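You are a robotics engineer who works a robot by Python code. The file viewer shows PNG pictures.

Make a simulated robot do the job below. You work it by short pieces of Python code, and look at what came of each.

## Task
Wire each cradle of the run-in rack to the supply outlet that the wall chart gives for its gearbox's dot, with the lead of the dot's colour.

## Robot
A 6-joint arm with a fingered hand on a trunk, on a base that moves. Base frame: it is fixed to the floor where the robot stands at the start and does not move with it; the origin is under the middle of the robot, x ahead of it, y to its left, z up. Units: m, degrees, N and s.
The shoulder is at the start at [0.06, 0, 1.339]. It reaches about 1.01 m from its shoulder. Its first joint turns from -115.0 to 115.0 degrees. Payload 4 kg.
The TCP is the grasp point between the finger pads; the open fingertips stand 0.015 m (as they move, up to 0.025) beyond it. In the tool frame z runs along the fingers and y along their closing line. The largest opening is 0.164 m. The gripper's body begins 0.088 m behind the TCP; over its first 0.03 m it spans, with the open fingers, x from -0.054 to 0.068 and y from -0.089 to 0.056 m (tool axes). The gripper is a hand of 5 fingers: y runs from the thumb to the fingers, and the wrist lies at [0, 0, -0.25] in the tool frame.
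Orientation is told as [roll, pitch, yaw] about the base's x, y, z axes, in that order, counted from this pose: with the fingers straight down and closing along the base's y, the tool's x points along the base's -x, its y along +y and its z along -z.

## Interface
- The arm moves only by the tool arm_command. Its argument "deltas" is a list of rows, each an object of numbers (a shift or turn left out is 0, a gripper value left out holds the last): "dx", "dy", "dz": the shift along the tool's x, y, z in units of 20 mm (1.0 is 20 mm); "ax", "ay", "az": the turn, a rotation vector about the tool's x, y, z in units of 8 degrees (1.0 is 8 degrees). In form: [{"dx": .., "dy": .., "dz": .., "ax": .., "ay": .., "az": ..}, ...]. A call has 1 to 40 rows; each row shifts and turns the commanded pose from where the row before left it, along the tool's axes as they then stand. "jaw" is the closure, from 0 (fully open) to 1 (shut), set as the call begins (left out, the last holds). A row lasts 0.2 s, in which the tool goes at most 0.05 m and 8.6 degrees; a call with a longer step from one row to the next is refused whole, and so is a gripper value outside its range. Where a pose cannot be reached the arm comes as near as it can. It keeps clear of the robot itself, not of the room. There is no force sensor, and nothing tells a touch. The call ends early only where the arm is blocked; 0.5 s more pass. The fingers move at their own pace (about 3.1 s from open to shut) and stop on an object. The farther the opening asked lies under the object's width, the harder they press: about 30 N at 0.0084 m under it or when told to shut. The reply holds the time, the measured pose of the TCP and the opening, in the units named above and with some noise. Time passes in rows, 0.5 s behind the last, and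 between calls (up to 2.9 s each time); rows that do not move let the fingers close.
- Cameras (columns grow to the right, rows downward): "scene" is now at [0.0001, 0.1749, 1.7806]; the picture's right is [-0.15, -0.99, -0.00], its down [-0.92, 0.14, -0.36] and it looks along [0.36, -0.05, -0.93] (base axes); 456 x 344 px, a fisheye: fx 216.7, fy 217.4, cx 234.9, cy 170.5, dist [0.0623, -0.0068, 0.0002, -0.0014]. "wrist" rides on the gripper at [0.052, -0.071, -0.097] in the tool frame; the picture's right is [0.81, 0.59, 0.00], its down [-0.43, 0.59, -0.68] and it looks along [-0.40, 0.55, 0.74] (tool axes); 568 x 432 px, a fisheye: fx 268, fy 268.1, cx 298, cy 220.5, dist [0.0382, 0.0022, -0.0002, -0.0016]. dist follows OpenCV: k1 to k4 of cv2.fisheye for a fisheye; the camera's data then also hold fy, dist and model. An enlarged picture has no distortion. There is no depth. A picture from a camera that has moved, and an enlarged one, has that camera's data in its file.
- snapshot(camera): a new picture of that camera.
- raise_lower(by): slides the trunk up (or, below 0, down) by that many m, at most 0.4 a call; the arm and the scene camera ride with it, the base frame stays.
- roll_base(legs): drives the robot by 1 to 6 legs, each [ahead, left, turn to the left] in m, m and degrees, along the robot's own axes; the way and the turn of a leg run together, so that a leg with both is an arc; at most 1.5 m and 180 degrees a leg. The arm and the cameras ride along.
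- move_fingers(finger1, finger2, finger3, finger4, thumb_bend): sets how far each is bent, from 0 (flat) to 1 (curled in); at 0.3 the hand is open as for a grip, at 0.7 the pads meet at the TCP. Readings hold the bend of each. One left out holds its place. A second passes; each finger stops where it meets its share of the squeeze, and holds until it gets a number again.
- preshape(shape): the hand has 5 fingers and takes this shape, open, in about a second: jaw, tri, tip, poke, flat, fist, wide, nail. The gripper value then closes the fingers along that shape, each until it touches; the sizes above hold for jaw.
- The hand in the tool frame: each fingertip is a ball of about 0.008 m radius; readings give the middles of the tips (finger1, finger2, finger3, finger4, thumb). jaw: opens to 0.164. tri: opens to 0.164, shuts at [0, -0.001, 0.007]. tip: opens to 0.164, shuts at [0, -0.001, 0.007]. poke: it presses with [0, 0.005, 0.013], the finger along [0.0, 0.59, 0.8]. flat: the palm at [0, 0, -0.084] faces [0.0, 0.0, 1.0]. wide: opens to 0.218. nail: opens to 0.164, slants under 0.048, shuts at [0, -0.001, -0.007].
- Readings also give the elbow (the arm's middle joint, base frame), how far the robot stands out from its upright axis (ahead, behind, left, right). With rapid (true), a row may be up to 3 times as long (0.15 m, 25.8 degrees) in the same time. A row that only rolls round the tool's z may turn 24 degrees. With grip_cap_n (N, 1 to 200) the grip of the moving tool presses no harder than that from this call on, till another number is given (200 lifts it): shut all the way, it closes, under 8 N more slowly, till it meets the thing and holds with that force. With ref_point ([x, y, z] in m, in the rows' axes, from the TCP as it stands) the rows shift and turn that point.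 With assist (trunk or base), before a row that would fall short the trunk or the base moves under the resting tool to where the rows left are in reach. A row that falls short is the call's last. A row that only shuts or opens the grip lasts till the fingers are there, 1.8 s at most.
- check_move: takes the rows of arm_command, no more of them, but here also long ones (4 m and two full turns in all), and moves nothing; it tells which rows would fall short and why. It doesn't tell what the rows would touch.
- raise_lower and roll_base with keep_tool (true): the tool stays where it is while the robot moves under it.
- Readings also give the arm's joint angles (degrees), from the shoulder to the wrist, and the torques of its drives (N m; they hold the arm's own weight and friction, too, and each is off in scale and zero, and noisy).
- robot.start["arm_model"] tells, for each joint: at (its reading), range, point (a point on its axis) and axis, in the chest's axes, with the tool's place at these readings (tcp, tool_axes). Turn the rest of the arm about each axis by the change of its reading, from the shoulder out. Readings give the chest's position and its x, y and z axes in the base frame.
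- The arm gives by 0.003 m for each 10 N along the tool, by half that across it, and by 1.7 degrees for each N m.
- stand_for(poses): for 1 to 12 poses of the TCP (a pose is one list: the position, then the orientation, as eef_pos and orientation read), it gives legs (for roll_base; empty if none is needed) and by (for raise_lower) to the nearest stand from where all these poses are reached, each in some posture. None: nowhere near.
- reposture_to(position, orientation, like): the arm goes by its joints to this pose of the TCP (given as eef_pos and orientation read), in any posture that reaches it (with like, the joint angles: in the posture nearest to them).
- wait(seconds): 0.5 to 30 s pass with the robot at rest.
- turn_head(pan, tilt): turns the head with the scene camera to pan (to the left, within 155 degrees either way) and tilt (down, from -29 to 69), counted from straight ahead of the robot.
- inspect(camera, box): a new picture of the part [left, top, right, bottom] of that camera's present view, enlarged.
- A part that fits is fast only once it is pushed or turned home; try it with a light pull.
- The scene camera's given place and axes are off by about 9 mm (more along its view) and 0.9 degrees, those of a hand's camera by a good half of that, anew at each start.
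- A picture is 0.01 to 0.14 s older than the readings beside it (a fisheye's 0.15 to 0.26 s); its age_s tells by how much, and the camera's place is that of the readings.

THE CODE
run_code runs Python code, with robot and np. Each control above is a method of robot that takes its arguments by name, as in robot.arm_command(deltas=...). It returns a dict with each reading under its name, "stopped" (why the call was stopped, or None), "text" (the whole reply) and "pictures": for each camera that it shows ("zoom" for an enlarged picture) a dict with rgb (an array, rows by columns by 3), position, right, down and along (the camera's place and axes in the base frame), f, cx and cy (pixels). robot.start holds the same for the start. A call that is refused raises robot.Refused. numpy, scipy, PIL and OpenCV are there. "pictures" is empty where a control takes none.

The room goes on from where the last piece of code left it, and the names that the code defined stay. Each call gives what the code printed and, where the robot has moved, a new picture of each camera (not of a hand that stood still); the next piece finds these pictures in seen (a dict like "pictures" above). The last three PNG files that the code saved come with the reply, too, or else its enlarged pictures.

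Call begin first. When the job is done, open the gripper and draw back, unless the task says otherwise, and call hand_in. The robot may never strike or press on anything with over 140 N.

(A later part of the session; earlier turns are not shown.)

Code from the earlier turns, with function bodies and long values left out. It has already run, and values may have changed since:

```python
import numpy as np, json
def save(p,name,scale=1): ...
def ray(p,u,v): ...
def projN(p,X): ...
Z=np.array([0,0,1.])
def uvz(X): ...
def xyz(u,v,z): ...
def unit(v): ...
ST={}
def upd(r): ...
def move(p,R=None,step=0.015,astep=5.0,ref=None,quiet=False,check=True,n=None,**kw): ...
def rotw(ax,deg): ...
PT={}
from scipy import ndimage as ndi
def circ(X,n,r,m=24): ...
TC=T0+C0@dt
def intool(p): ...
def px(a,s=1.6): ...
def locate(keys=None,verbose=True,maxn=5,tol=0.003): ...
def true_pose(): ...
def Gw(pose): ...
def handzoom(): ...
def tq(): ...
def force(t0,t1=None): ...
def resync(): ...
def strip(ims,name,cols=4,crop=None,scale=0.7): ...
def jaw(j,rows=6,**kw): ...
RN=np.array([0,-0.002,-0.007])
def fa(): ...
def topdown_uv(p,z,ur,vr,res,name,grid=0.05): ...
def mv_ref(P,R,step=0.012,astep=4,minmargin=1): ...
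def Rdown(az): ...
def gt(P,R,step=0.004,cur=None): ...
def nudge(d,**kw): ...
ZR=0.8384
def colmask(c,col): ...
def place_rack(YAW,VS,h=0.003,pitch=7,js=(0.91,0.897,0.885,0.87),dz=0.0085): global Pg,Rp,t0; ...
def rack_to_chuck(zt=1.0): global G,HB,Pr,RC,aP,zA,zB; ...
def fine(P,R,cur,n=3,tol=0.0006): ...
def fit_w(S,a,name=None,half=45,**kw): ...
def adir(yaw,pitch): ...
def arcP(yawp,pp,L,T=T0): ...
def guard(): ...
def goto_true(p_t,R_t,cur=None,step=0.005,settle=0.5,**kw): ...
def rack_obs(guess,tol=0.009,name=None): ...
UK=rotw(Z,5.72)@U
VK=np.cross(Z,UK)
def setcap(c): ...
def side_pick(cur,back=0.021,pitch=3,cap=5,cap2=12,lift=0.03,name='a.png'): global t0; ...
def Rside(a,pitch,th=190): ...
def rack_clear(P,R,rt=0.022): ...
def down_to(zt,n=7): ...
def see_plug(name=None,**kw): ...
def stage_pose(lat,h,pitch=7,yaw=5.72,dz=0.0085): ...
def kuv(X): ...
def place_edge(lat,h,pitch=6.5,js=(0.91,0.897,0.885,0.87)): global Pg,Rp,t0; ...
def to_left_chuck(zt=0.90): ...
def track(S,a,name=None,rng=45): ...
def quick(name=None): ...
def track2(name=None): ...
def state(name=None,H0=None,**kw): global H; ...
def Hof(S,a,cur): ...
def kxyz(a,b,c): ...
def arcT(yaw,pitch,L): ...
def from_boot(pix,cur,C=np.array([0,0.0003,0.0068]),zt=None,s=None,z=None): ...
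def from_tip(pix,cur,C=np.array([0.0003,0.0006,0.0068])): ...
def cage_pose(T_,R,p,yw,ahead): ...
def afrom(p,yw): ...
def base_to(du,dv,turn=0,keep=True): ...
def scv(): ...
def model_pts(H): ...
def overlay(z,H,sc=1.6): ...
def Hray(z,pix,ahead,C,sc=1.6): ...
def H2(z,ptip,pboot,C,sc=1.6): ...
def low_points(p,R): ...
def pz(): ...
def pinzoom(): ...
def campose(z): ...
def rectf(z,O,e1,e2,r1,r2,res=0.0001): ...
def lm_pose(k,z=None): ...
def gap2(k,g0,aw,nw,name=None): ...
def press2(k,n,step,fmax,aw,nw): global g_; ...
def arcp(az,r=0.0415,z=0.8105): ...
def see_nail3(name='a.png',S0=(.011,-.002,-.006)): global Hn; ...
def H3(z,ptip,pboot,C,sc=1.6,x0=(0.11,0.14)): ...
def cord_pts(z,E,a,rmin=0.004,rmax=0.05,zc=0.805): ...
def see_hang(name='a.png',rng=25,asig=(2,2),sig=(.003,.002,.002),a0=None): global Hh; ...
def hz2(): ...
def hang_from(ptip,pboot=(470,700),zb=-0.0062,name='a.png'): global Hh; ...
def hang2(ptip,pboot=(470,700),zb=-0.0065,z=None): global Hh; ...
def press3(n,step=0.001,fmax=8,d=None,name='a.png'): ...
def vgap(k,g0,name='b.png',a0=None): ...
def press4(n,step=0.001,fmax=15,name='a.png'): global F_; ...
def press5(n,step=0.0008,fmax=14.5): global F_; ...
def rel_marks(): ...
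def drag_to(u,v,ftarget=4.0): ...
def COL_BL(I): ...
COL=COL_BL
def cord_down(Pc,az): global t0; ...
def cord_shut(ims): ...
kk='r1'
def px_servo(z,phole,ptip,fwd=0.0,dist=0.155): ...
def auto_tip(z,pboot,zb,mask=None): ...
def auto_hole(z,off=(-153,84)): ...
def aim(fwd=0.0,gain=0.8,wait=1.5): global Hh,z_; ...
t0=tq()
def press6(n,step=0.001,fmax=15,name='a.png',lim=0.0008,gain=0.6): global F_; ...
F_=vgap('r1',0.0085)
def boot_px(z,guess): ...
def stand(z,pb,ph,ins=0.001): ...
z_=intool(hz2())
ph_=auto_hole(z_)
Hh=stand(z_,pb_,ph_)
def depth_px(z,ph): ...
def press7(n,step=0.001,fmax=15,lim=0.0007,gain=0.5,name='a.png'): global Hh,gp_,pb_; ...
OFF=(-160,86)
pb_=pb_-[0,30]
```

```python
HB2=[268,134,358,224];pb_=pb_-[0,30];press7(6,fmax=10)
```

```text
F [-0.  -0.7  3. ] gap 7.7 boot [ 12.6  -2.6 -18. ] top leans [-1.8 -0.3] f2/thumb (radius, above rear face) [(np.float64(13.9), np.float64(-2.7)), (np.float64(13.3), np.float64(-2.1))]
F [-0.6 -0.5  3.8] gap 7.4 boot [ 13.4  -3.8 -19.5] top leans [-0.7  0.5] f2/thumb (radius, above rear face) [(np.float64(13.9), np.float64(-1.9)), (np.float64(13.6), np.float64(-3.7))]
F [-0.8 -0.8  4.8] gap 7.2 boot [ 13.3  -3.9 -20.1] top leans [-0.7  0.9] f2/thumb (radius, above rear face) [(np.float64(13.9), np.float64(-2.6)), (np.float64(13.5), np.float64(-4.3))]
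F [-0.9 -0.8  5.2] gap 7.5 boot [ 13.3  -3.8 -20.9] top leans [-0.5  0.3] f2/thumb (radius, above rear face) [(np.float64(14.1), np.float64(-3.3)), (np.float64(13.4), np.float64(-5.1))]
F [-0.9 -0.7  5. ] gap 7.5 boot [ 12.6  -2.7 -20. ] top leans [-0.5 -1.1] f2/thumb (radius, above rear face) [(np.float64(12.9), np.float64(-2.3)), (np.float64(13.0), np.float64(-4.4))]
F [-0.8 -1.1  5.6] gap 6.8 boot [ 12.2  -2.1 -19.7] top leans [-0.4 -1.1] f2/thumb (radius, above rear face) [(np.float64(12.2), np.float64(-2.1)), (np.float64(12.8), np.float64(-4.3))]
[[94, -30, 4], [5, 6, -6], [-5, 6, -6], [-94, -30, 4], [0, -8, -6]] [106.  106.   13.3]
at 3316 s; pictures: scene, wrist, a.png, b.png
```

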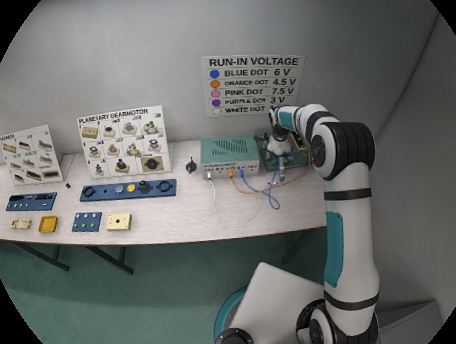

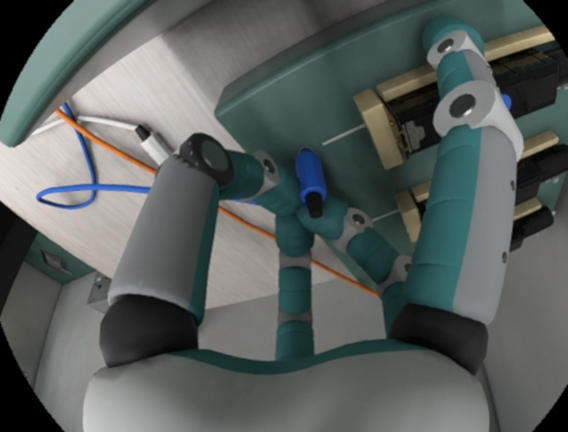

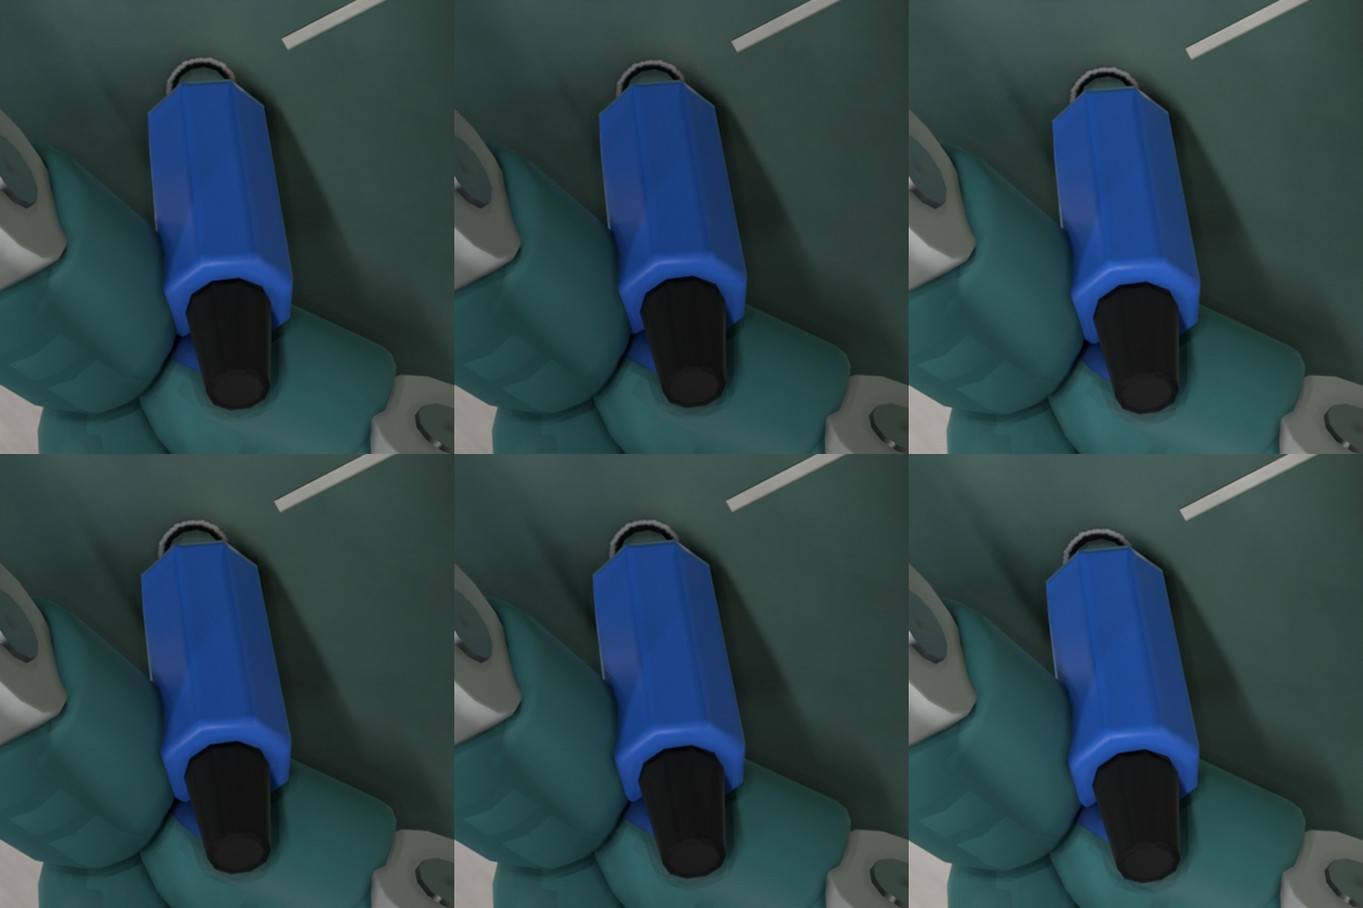

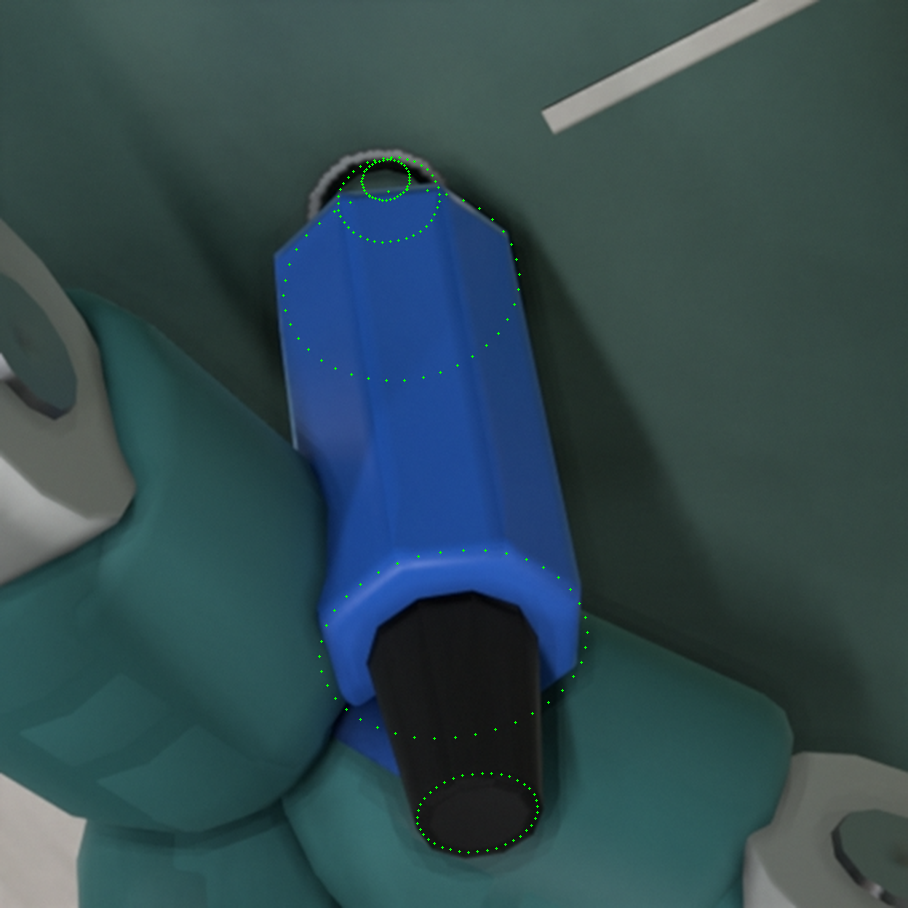

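```python
Gp_=Hh['S']-0.022*Hh['a'];P_=ST['cp_']+ST['cR_']@Gp_;R_=rotw(VK,-5)@ST['cR_']
move(P_-R_@Gp_,R_,step=0.001,astep=0.7,ref=Gp_,quiet=True);upd(robot.wait(seconds=0.5));print(force(t0).round(1),kuv(ST['p']+ST['R']@np.array(ST['r']['fingertips'])[0]),'camera',uvz(ST['p']+ST['R']@TC))
z_=intool(hz2());ph_=auto_hole(z_,OFF);pb_=boot_px(z_,pb_);gp_=depth_px(z_,ph_);print(ph_,pb_,gp_);Hh=stand(z_,pb_,ph_,0.0093-gp_);overlay(z_,Hh).save('a.png')
```

```text
[-1.7 -0.8  6. ] [107.9 107.9  17.8] camera [ 0.8483 -0.2161  0.9544]
[335.7333 232.2359] [498.3333 806.4   ] 0.006961557097272315
boot [ 14.   -3.3 -21.6] top leans [ 0.8 -0.6] f2/thumb (radius, above rear face) [(np.float64(13.6), np.float64(-4.5)), (np.float64(12.6), np.float64(-7.2))]
at 3319 s; pictures: scene, wrist, a.png
```

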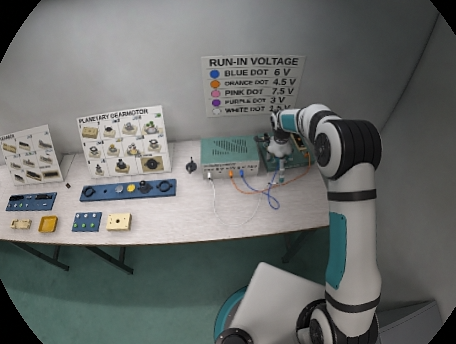

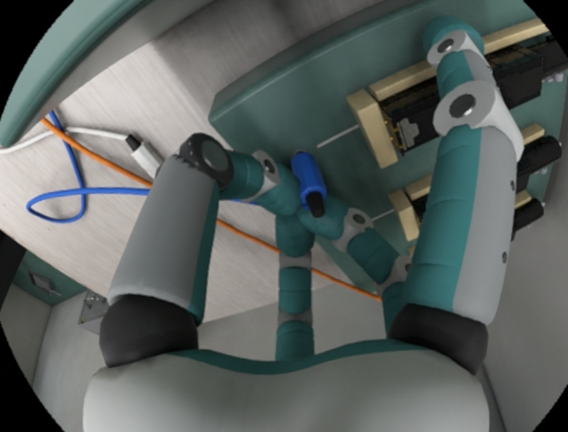

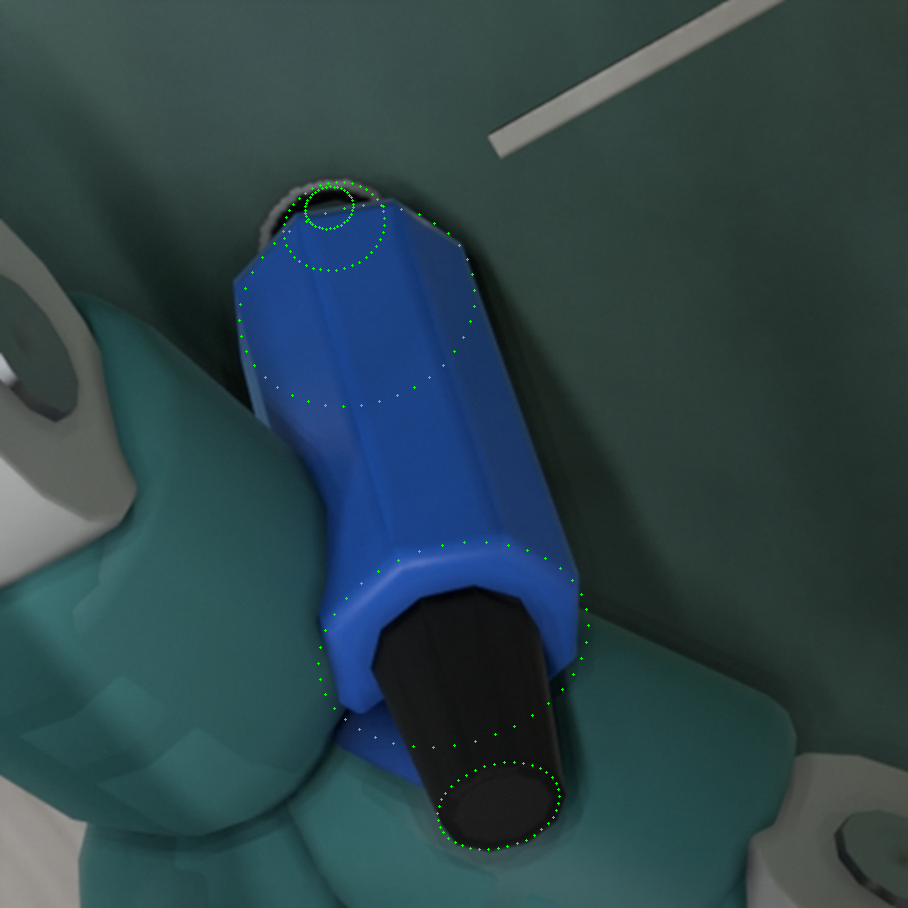

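```python
OFF=(-168,92);press7(6,fmax=13)
```

```text
F [-1.3 -1.   6.2] gap 6.4 boot [ 13.9  -3.4 -21.9] top leans [ 0.1 -0.2] f2/thumb (radius, above rear face) [(np.float64(13.7), np.float64(-4.8)), (np.float64(12.6), np.float64(-7.3))]
F [-2.2 -1.   8.1] gap 6.2 boot [ 14.   -3.8 -22.3] top leans [0.3 0.2] f2/thumb (radius, above rear face) [(np.float64(14.0), np.float64(-5.3)), (np.float64(13.8), np.float64(-7.4))]
F [-2.  -1.1  8. ] gap 6.0 boot [ 13.7  -3.2 -21.9] top leans [0.4 0.1] f2/thumb (radius, above rear face) [(np.float64(13.4), np.float64(-5.0)), (np.float64(13.6), np.float64(-7.1))]
F [-2.4 -1.5  9.2] gap 6.0 boot [ 13.8  -3.2 -22.1] top leans [0.6 0. ] f2/thumb (radius, above rear face) [(np.float64(13.3), np.float64(-5.2)), (np.float64(13.5), np.float64(-7.4))]
F [-2.7 -1.6 10.6] gap 6.4 boot [ 13.6  -3.1 -23.4] top leans [-0.5 -0.3] f2/thumb (radius, above rear face) [(np.float64(13.5), np.float64(-6.3)), (np.float64(13.6), np.float64(-8.5))]
F [-3.  -1.8 11.1] gap 6.3 boot [ 13.9  -3.8 -25. ] top leans [-0.7  0.2] f2/thumb (radius, above rear face) [(np.float64(14.3), np.float64(-7.9)), (np.float64(13.8), np.float64(-9.9))]
[[94, -30, 4], [5, 6, -6], [-5, 6, -6], [-94, -30, 4], [-1, -8, -6]] [108.3 105.8  15. ]
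at 3322 s; pictures: scene, wrist, a.png, b.png
```

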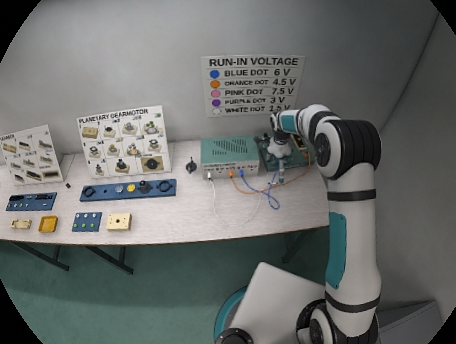

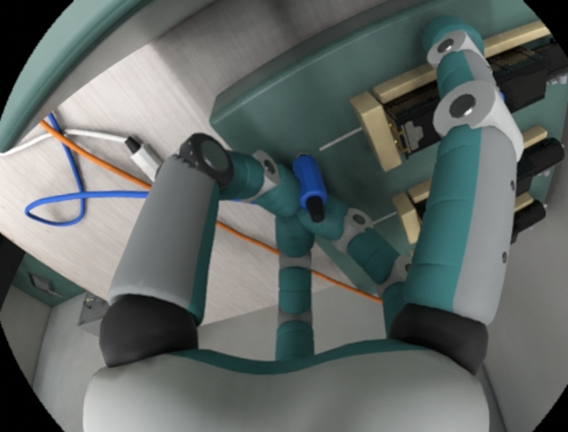

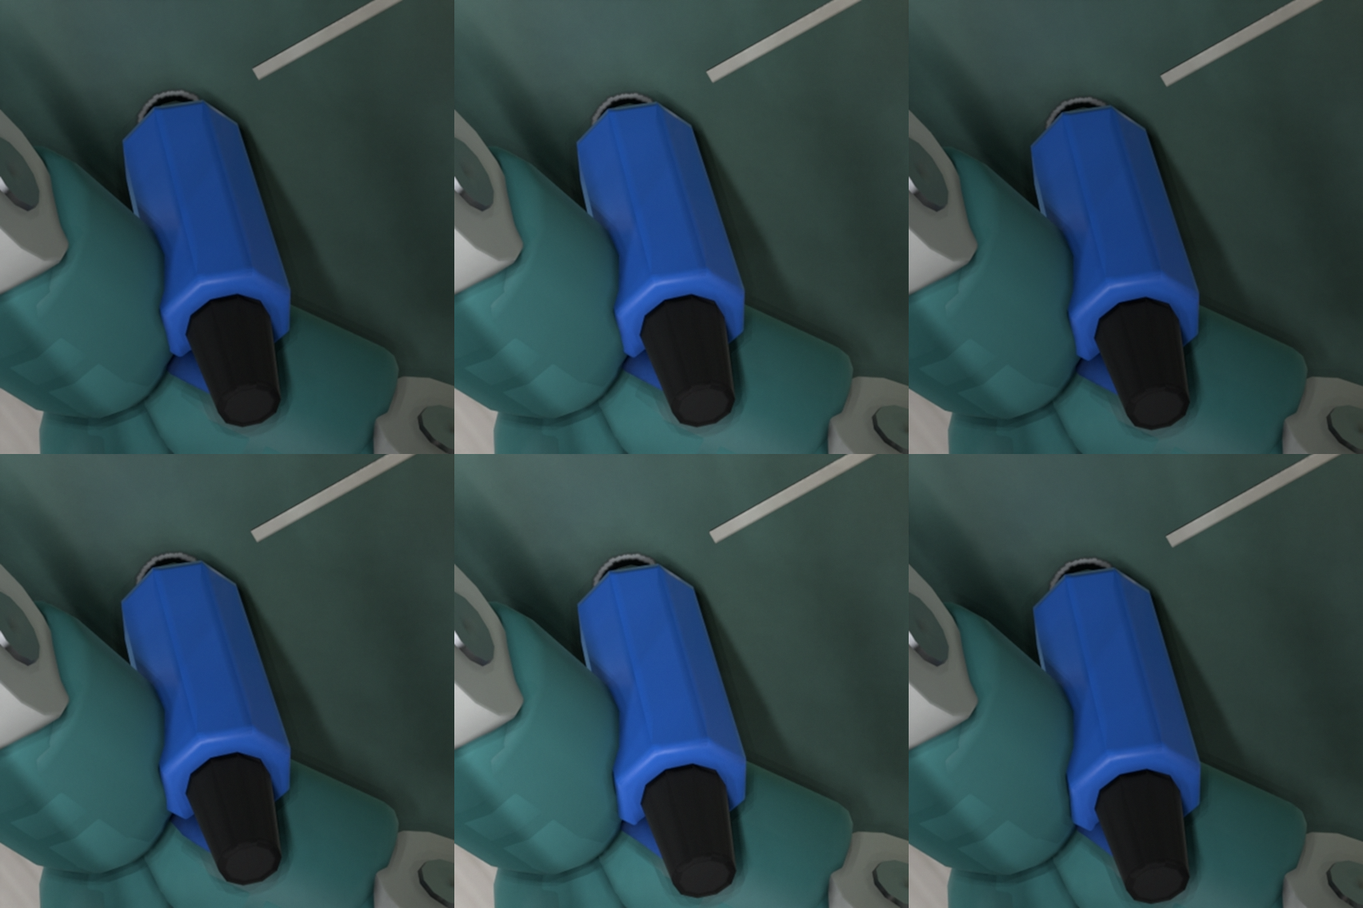

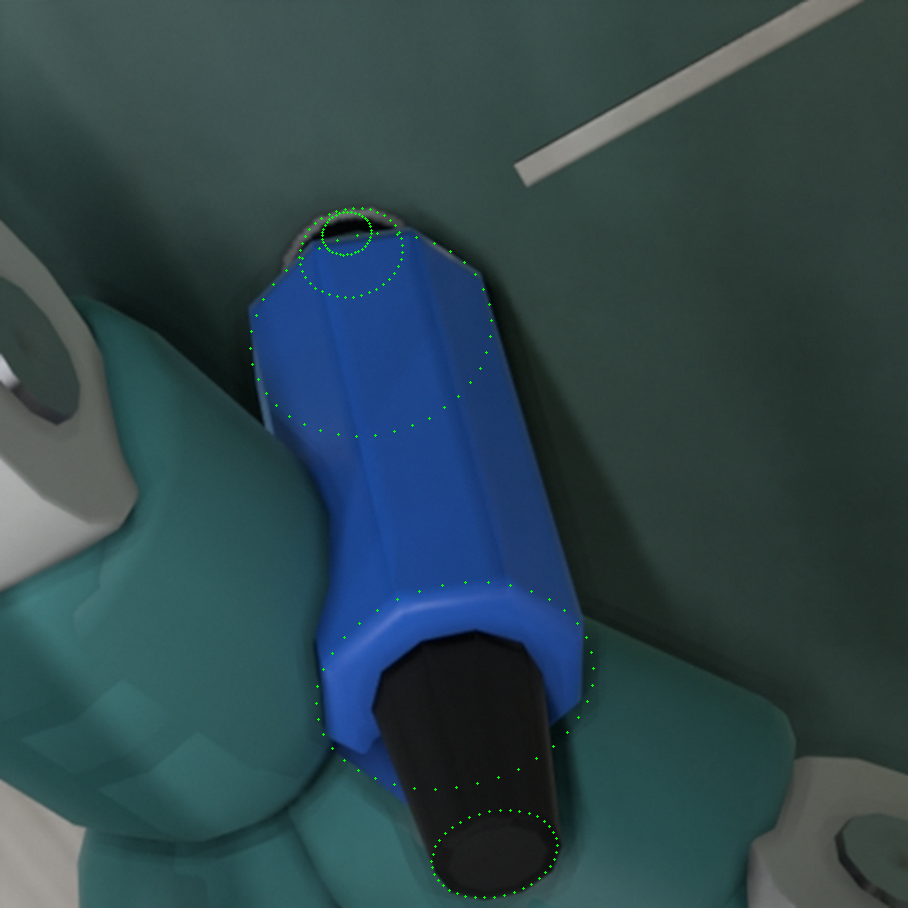

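```python
setcap(15);upd(robot.wait(seconds=0.5));print(force(t0).round(1),fa())
HB2=[268,139,358,229];pb_=pb_-[0,50];press7(3,fmax=14)
```

```text
[-2.7 -1.7 10.3] [[88, -29, 5], [5, 6, -6], [-5, 6, -6], [-90, -29, 5], [0, -7, -7]]
F [-2.7 -1.7 11. ] gap 5.8 boot [ 13.5  -2.9 -25. ] top leans [-0.6 -0.2] f2/thumb (radius, above rear face) [(np.float64(13.4), np.float64(-7.9)), (np.float64(12.3), np.float64(-8.7))]
F [-3.4 -2.1 12. ] gap 5.8 boot [ 13.9  -3.6 -25.9] top leans [-0.4  0.3] f2/thumb (radius, above rear face) [(np.float64(14.0), np.float64(-8.8)), (np.float64(12.5), np.float64(-9.7))]
F [-3.2 -1.3  9.4] gap 4.6 boot [ 14.4  -4.1 -27.5] top leans [-0.1  0.9] f2/thumb (radius, above rear face) [(np.float64(14.7), np.float64(-10.5)), (np.float64(12.8), np.float64(-11.3))]
[[88, -29, 5], [5, 6, -6], [-5, 6, -6], [-89, -29, 5], [0, -7, -7]] [101.8 104.3   8.7]
at 3325 s; pictures: scene, wrist, a.png, b.png
```

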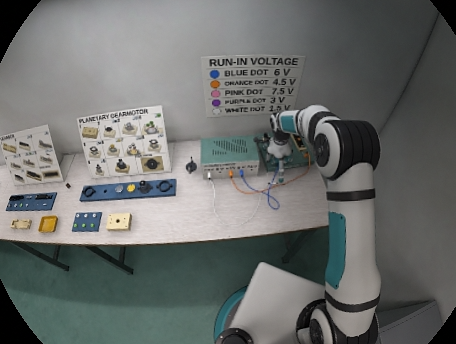

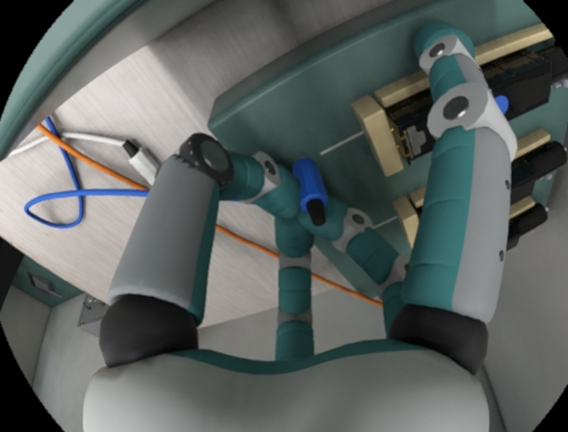

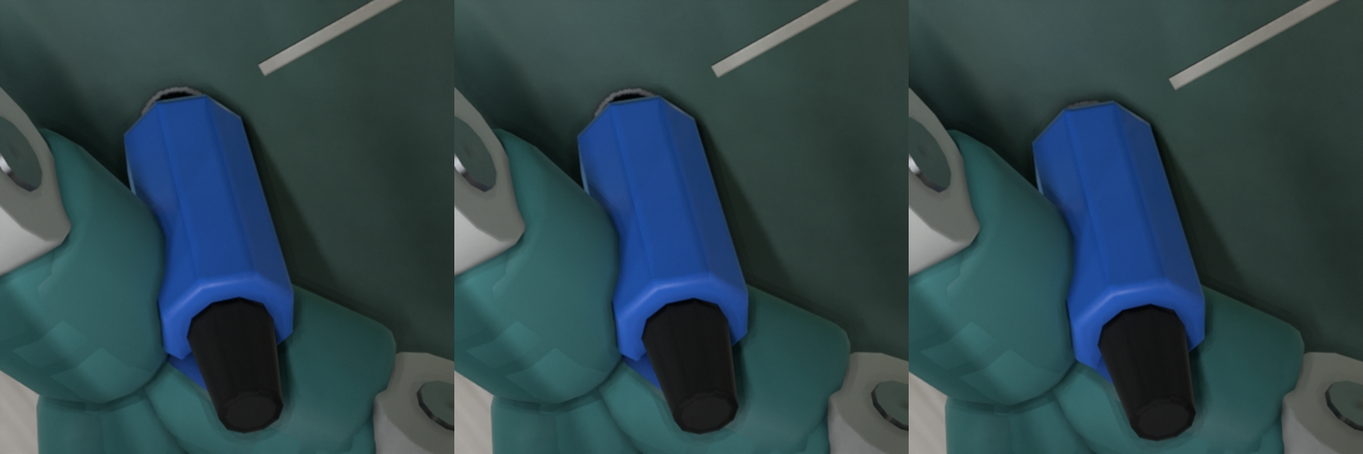

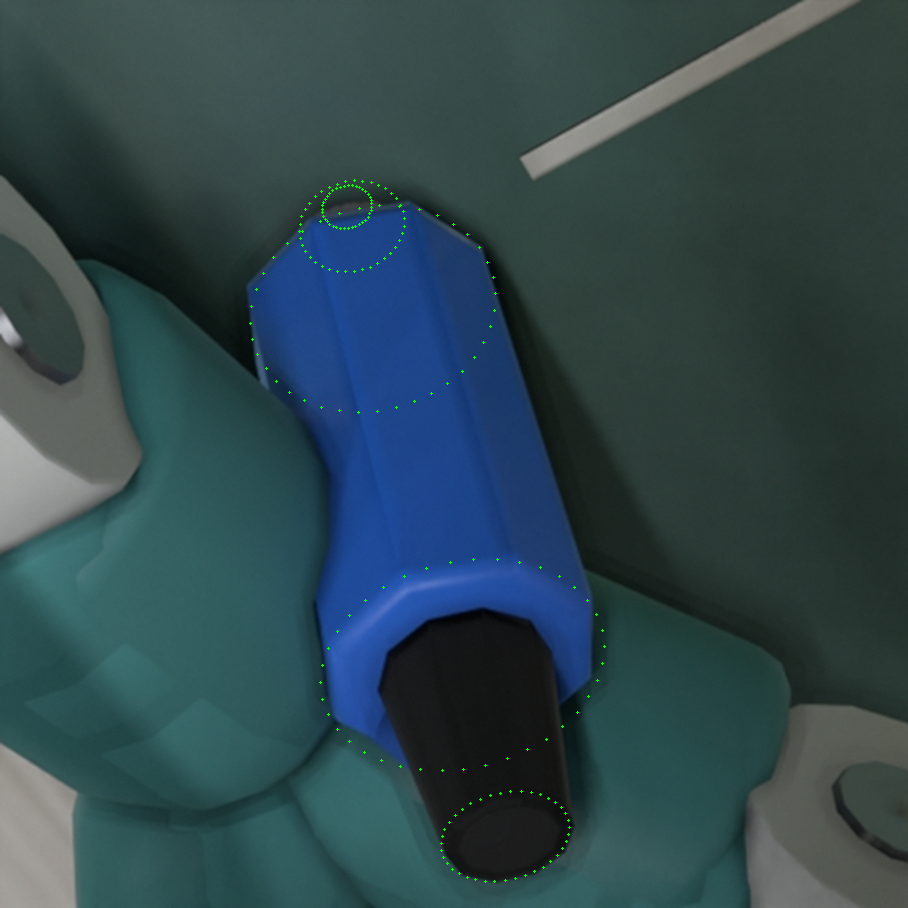

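```python
for i_ in range(7):
    nudge(0.0015*Z);F2_=force(t0);print(F2_.round(1))
    if F2_[2]<1.0: break
z1_=hz2();jaw(0.93,4,grip_cap_n=8);z2_=hz2();jaw(0.84,5,grip_cap_n=200);print(force(t0).round(1),fa());resync();z3_=hz2()
move(ST['cp_']+0.016*Z,step=0.003,quiet=True);print(force(t0).round(1));strip([z1_,z2_,z3_,hz2()],'a.png',cols=4,scale=0.6)
```

```text
[-2.2 -0.3  5.5]
[-1.5 -0.7  3.8]
[-1.1 -0.7  2. ]
[-1.3  0.2  1.6]
[-1.1 -0.5  0.8]
[-0.3 -0.   0.7] [[112, -37, -10], [12, 18, -7], [-12, 17, -8], [-113, -37, -10], [0, -21, -8]]
[-0.7  0.2  1. ]
at 3332 s; pictures: scene, wrist, a.png
```

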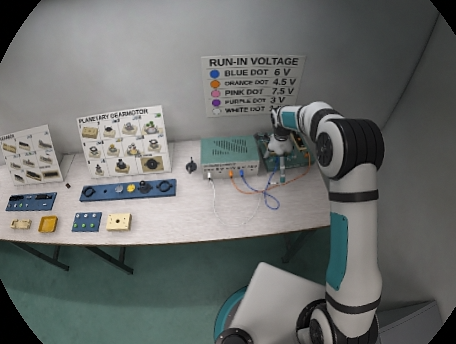

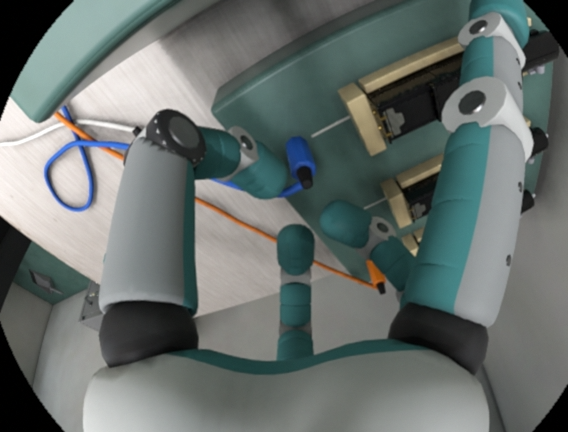

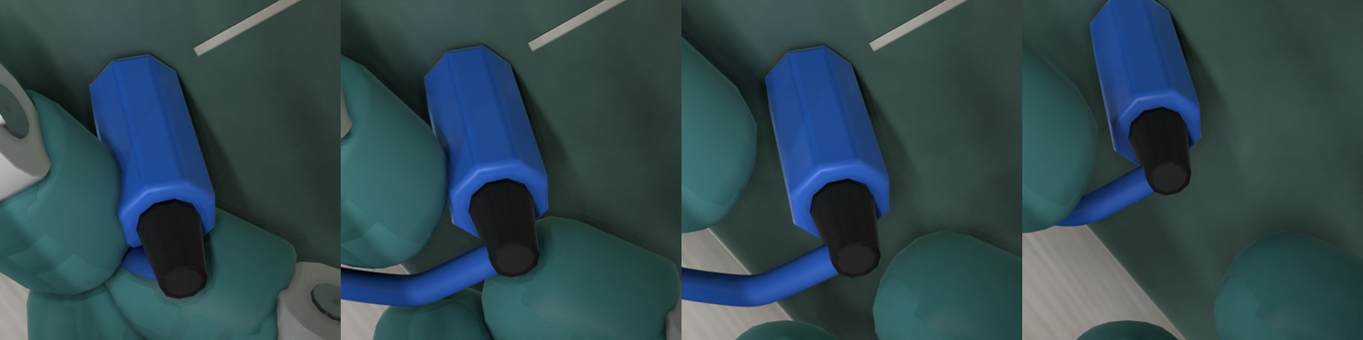

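```python
G=RN.copy();Rh=Rdown(8)
move(ST['cp_']+0.01*Z,step=0.004,quiet=True)
mv_ref(PT['r1']+0.056*Z,Rh,step=0.004,astep=1.5);upd(robot.wait(seconds=0.5))
KEYS=['r2','s5'];pc_=locate();F_=vgap('r1',0.004,'b.png');save(handzoom(),'a.png',1.4)
```

```text
G [ 0.833  -0.2958  0.8941] err mm [ 0.9  0.3 -0.3] deg [-0.31 -0.04 -0.1 ] q [-27.9  50.1   0.   71.   -0.1  58.6  78.8]
locate [] corr mm [0. 0. 0.] deg [0. 0. 0.] res None
gap 0.64 [0.3 0.2 0.6] top leans [0.6 0.2] 25.2 41
at 3336 s; pictures: scene, wrist, b.png, a.png
```

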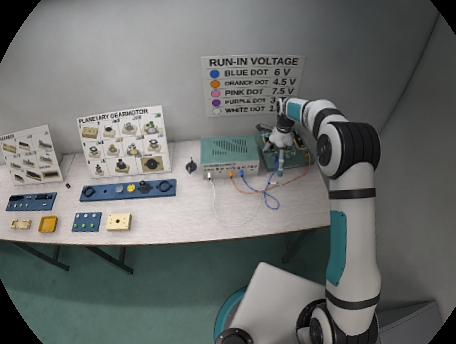

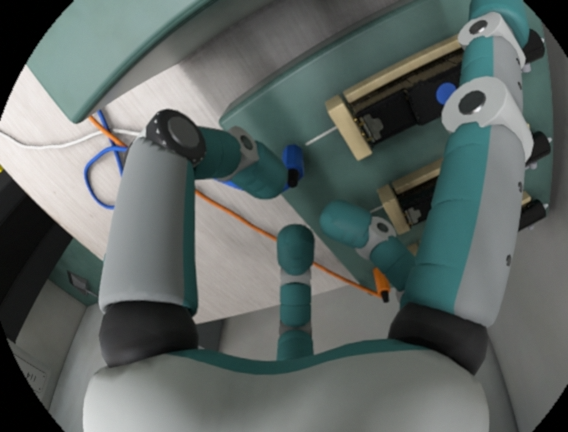

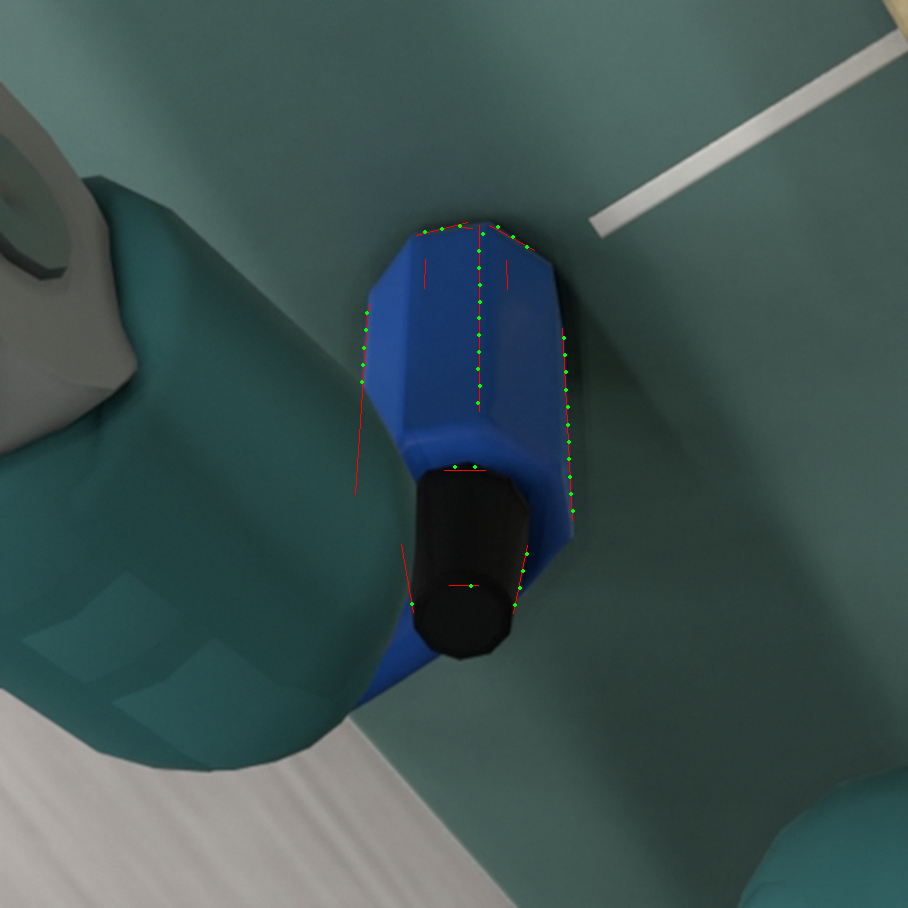

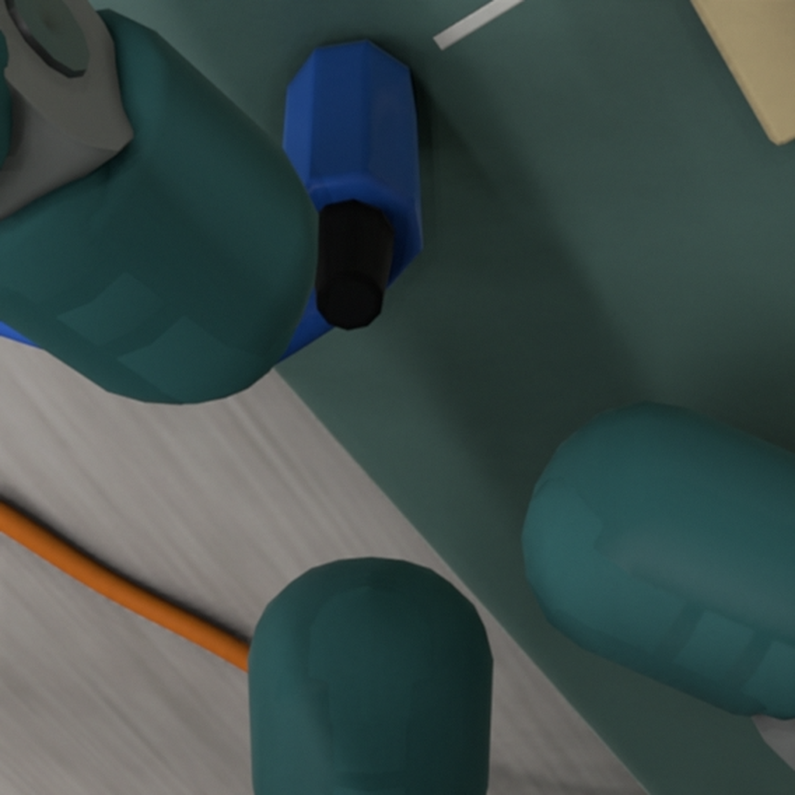

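```python
cur=gt(PT['r1']+0.042*Z,Rh,step=0.003);t0=tq();ims_=[handzoom()]
cur=gt(PT['r1']+0.0355*Z,Rh,step=0.002,cur=cur);print(force(t0).round(1));ims_.append(handzoom())
jaw(0.9,4);ims_.append(handzoom());jaw(1.0,6,grip_cap_n=5);upd(robot.wait(seconds=0.5));ims_.append(handzoom());print(force(t0).round(1),fa(),ST['r']['opening'],kuv(ST['p']+ST['R']@np.array(ST['r']['fingertips'])[0]));strip(ims_,'a.png')
```

```text
ring [ 832.6 -297.3  879.3] want [ 832.1 -296.1  880.4]
ring [ 831.5 -295.3  874.2] want [ 832.1 -296.1  873.9]
[-0.2 -0.  -0.2]
[-0.1  0.5  1.3] [[103, -33, -3], [6, 8, -7], [-5, 5, -6], [-101, -33, -2], [0, -10, -7]] 0.0017 [129.  110.7  31.7]
at 3343 s; pictures: scene, wrist, a.png
```

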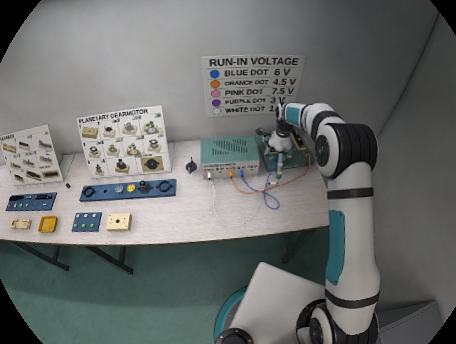

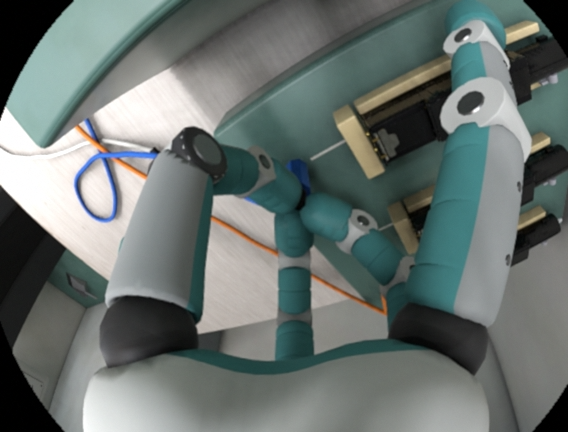

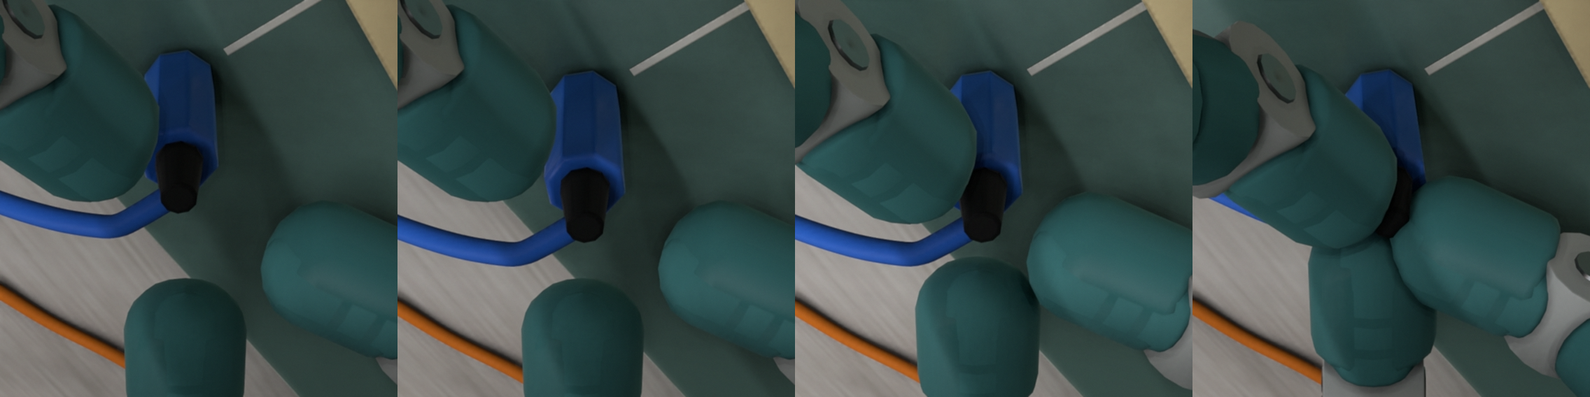

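```python
def rel2(box=[270,135,340,205]):
    z=intool(robot.inspect(camera='wrist',box=box)['pictures']['zoom']);I=np.asarray(z['rgb']).astype(float)
    m=ndi.binary_opening(COL(I),iterations=3);lab,n=ndi.label(m);m=lab==1+np.argmax(ndi.sum(m,lab,range(1,n+1)));yy,xx=np.nonzero(m);top=yy.min();s=yy<top+25;xc=xx[s].mean();yt=np.mean([yy[xx==c].min() for c in range(int(xc)-15,int(xc)+16)])
    le=auto_hole2(z);p,R=true_pose();o,d=ray(z,*le);t=(ZR-(p+R@o)[2])/(R@d)[2];Hp=o+t*d-LLINE*(R.T@UK);up=R.T@Z;gs=np.arange(-.004,.012,.0002)
    ys=[projN(z,circ(Hp+g*up,up,0.00595))[:,1].min()+2 for g in gs];g=float(np.interp(yt,ys,gs));print('gap~%.2f'%(g*1000),'dy %.1f'%(yt-le[1]),end=' ');return z,g
def auto_hole2(z):
    I=np.asarray(z['rgb']).astype(float);g=I.mean(2);w=(g>np.median(g)*1.5)&(np.abs(I[...,0]-I[...,2])<22)&(I[...,0]>0.93*I[...,1]);w[:,:280]=False;w[330:]=False
    lab,n=ndi.label(ndi.binary_opening(w,iterations=2));w=lab==1+np.argmax(ndi.sum(w,lab,range(1,n+1)));wy,wx=np.nonzero(w);s=wx*0.87-wy*0.49;e=s<s.min()+3
    return np.array([wx[e].mean(),wy[e].mean()])
LLINE=0.0103
setcap(8);ims_=[]
for i_ in range(9):
    nudge(-0.001*Z);F2_=force(t0);z_,g_=rel2();ims_.append(z_);print('F',F2_.round(1),ST['r']['opening'],kuv(Gw(true_pose())))
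    if F2_[2]>15: break
strip(ims_,'a.png',cols=5,scale=0.5);print(fa())
```

```text
gap~0.35 dy 1.9 F [-0.4  0.6  2.7] 0.0021 [27.4 75.2 36. ]
gap~0.31 dy 1.8 F [0.1 0.2 4.7] 0.0023 [26.8 74.9 35.4]
gap~0.25 dy 1.4 F [ 0.1 -0.1  6.5] 0.0024 [27.8 75.7 35.2]
gap~0.02 dy -0.3 F [-0.1  0.4  7.2] 0.0024 [27.5 75.4 35.1]
gap~0.17 dy 0.8 F [-0.   0.2  8.8] 0.0028 [27.7 75.8 34.9]
gap~-0.32 dy -2.7 F [0.1 0.6 9.4] 0.003 [27.1 75.1 33.9]
gap~-0.26 dy -2.4 F [-1.2  1.  11.8] 0.003 [27.1 74.8 33.9]
gap~-0.23 dy -2.1 F [-1.4  0.3 13.1] 0.0037 [27.  75.1 33.7]
gap~-0.32 dy -2.7 F [-1.8  0.1 15.2] 0.0036 [27.2 75.1 32.9]
[[88, -29, 5], [6, 8, -7], [-4, 5, -8], [-90, -28, 5], [0, -10, -8]]
at 3348 s; pictures: scene, wrist, a.png
```

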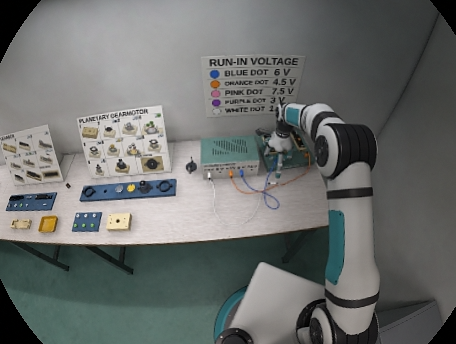

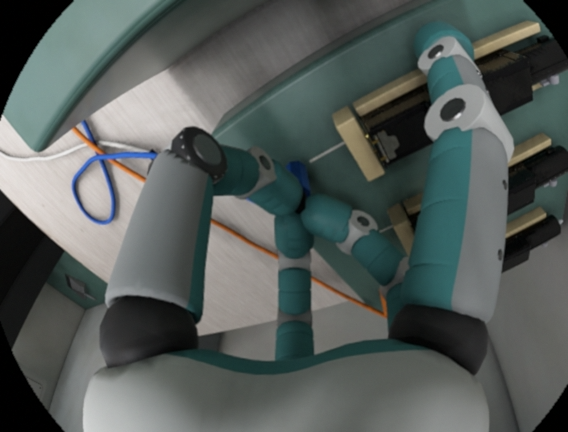

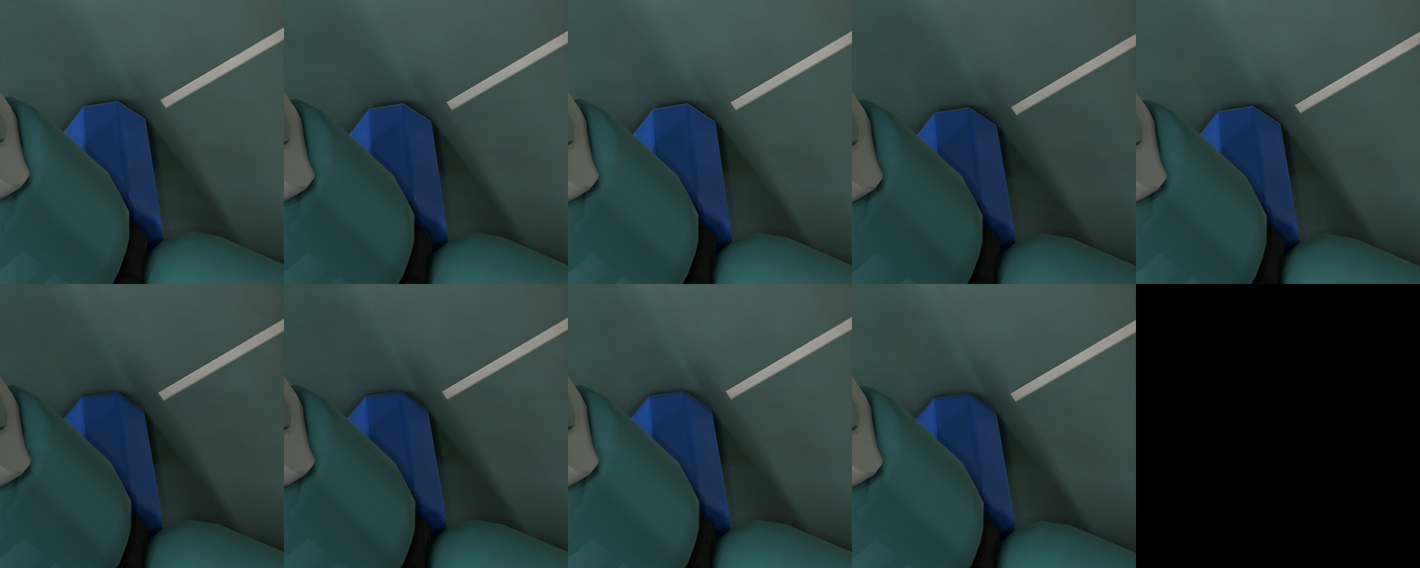

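```python
for i_ in range(14):
    nudge(0.0012*Z);F2_=force(t0);z_,g_=rel2();print('F',F2_.round(1),ST['r']['opening'],kuv(Gw(true_pose())))
    if F2_[2]<-2.0 or kuv(Gw(true_pose()))[2]>38: break
save(z_,'a.png')
```

```text
gap~-0.29 dy -2.5 F [-0.8  0.8 12.7] 0.0036 [27.3 75.  33. ]
gap~-0.35 dy -3.1 F [-0.8  1.1 11.1] 0.0036 [27.2 75.  33. ]
gap~-0.25 dy -2.6 F [-0.2  1.4  7.6] 0.0033 [27.1 74.8 33.1]
gap~-0.22 dy -2.3 F [0.5 0.1 5.1] 0.0034 [27.  74.9 33.3]
gap~-0.25 dy -2.5 F [1.1 0.8 2.8] 0.003 [26.8 74.9 33.5]
gap~-0.12 dy -1.6 F [0.5 0.9 3.3] 0.0028 [27.  75.3 34.3]
gap~-0.20 dy -2.0 F [-0.2 -0.2  1.8] 0.0021 [27.2 76.  35. ]
gap~-0.37 dy -3.4 F [-0.3  0.5 -0.5] 0.0011 [27.2 74.8 35.4]
gap~-0.34 dy -3.2 F [-1.  -0.3 -2.4] 0.0011 [27.  75.4 36.2]
at 3352 s; pictures: scene, wrist, a.png
```

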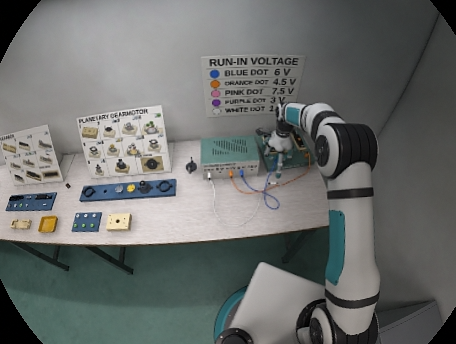

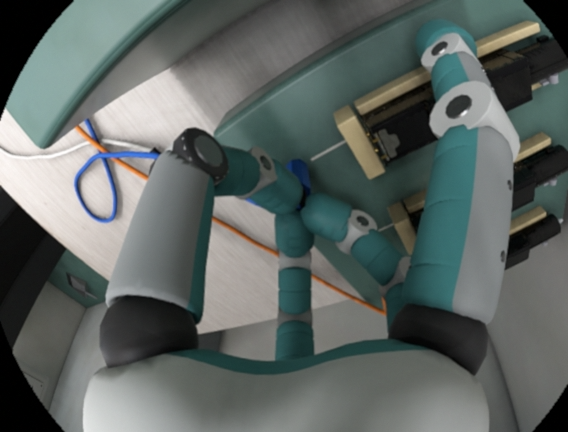

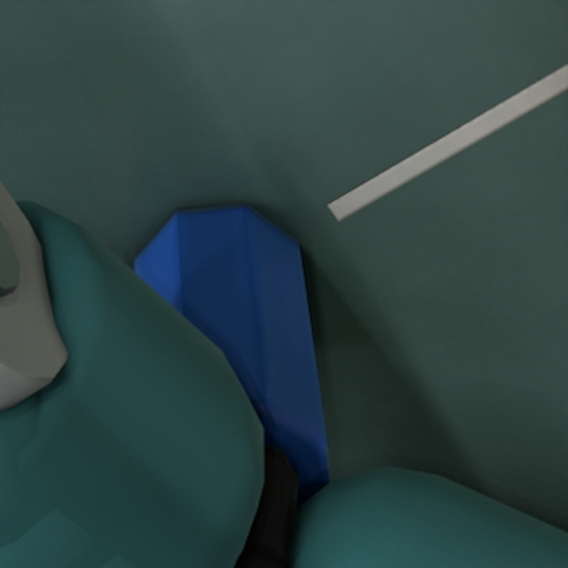

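```python
nudge(-0.0012*Z);jaw(0.92,4);jaw(0.84,5,grip_cap_n=200);print(force(t0).round(1),fa());resync()
move(ST['cp_']+0.02*Z,step=0.003,quiet=True);move(ST['cp_']+0.07*Z,step=0.01)
KEYS=['s2','s5','r2']
jaw(0.5,3)
mv_ref(xyz(0.72,-0.27,1.0),Rdown(60),step=0.012,astep=4)
mv_ref(xyz(0.645,-0.20,0.99),Rdown(110),step=0.012,astep=4);upd(robot.wait(seconds=0.5))
pc_=locate();topdown_uv(pc_,0.803,(0.52,0.86),(-0.42,0.02),0.00045,'a.png')
z_=robot.inspect(camera='scene',box=[190,120,340,250])['pictures']['zoom'];save(z_,'b.png',1.8)
```

```text
[-0.1 -0.1  0. ] [[112, -36, -11], [12, 17, -6], [-12, 17, -9], [-109, -35, -6], [0, -20, -8]]
G [ 0.8311 -0.296   0.9633] err mm [ 0.  -0.6 -0.9] deg [-0.12  0.04  0.04] q [-27.9  44.6   0.   70.   -0.1  65.1  78.8]
G [ 0.7206 -0.2706  1.0003] err mm [ 0.6 -0.6  0.3] deg [-0.02 -0.28 -0.  ] q [-29.8  24.9   0.   96.3   0.1  58.6  28.6]
G [ 0.6446 -0.1995  0.9911] err mm [-0.4  0.5  1.1] deg [0.2 0.  0.2] q [-38.4  15.5   0.  111.4   0.2  53.  -13.1]
locate ['s5', 'r2'] corr mm [-0.56  0.63 -0.05] deg [-0.07   0.007  0.085] res 1.2
at 3368 s; pictures: scene, wrist, a.png, b.png
```

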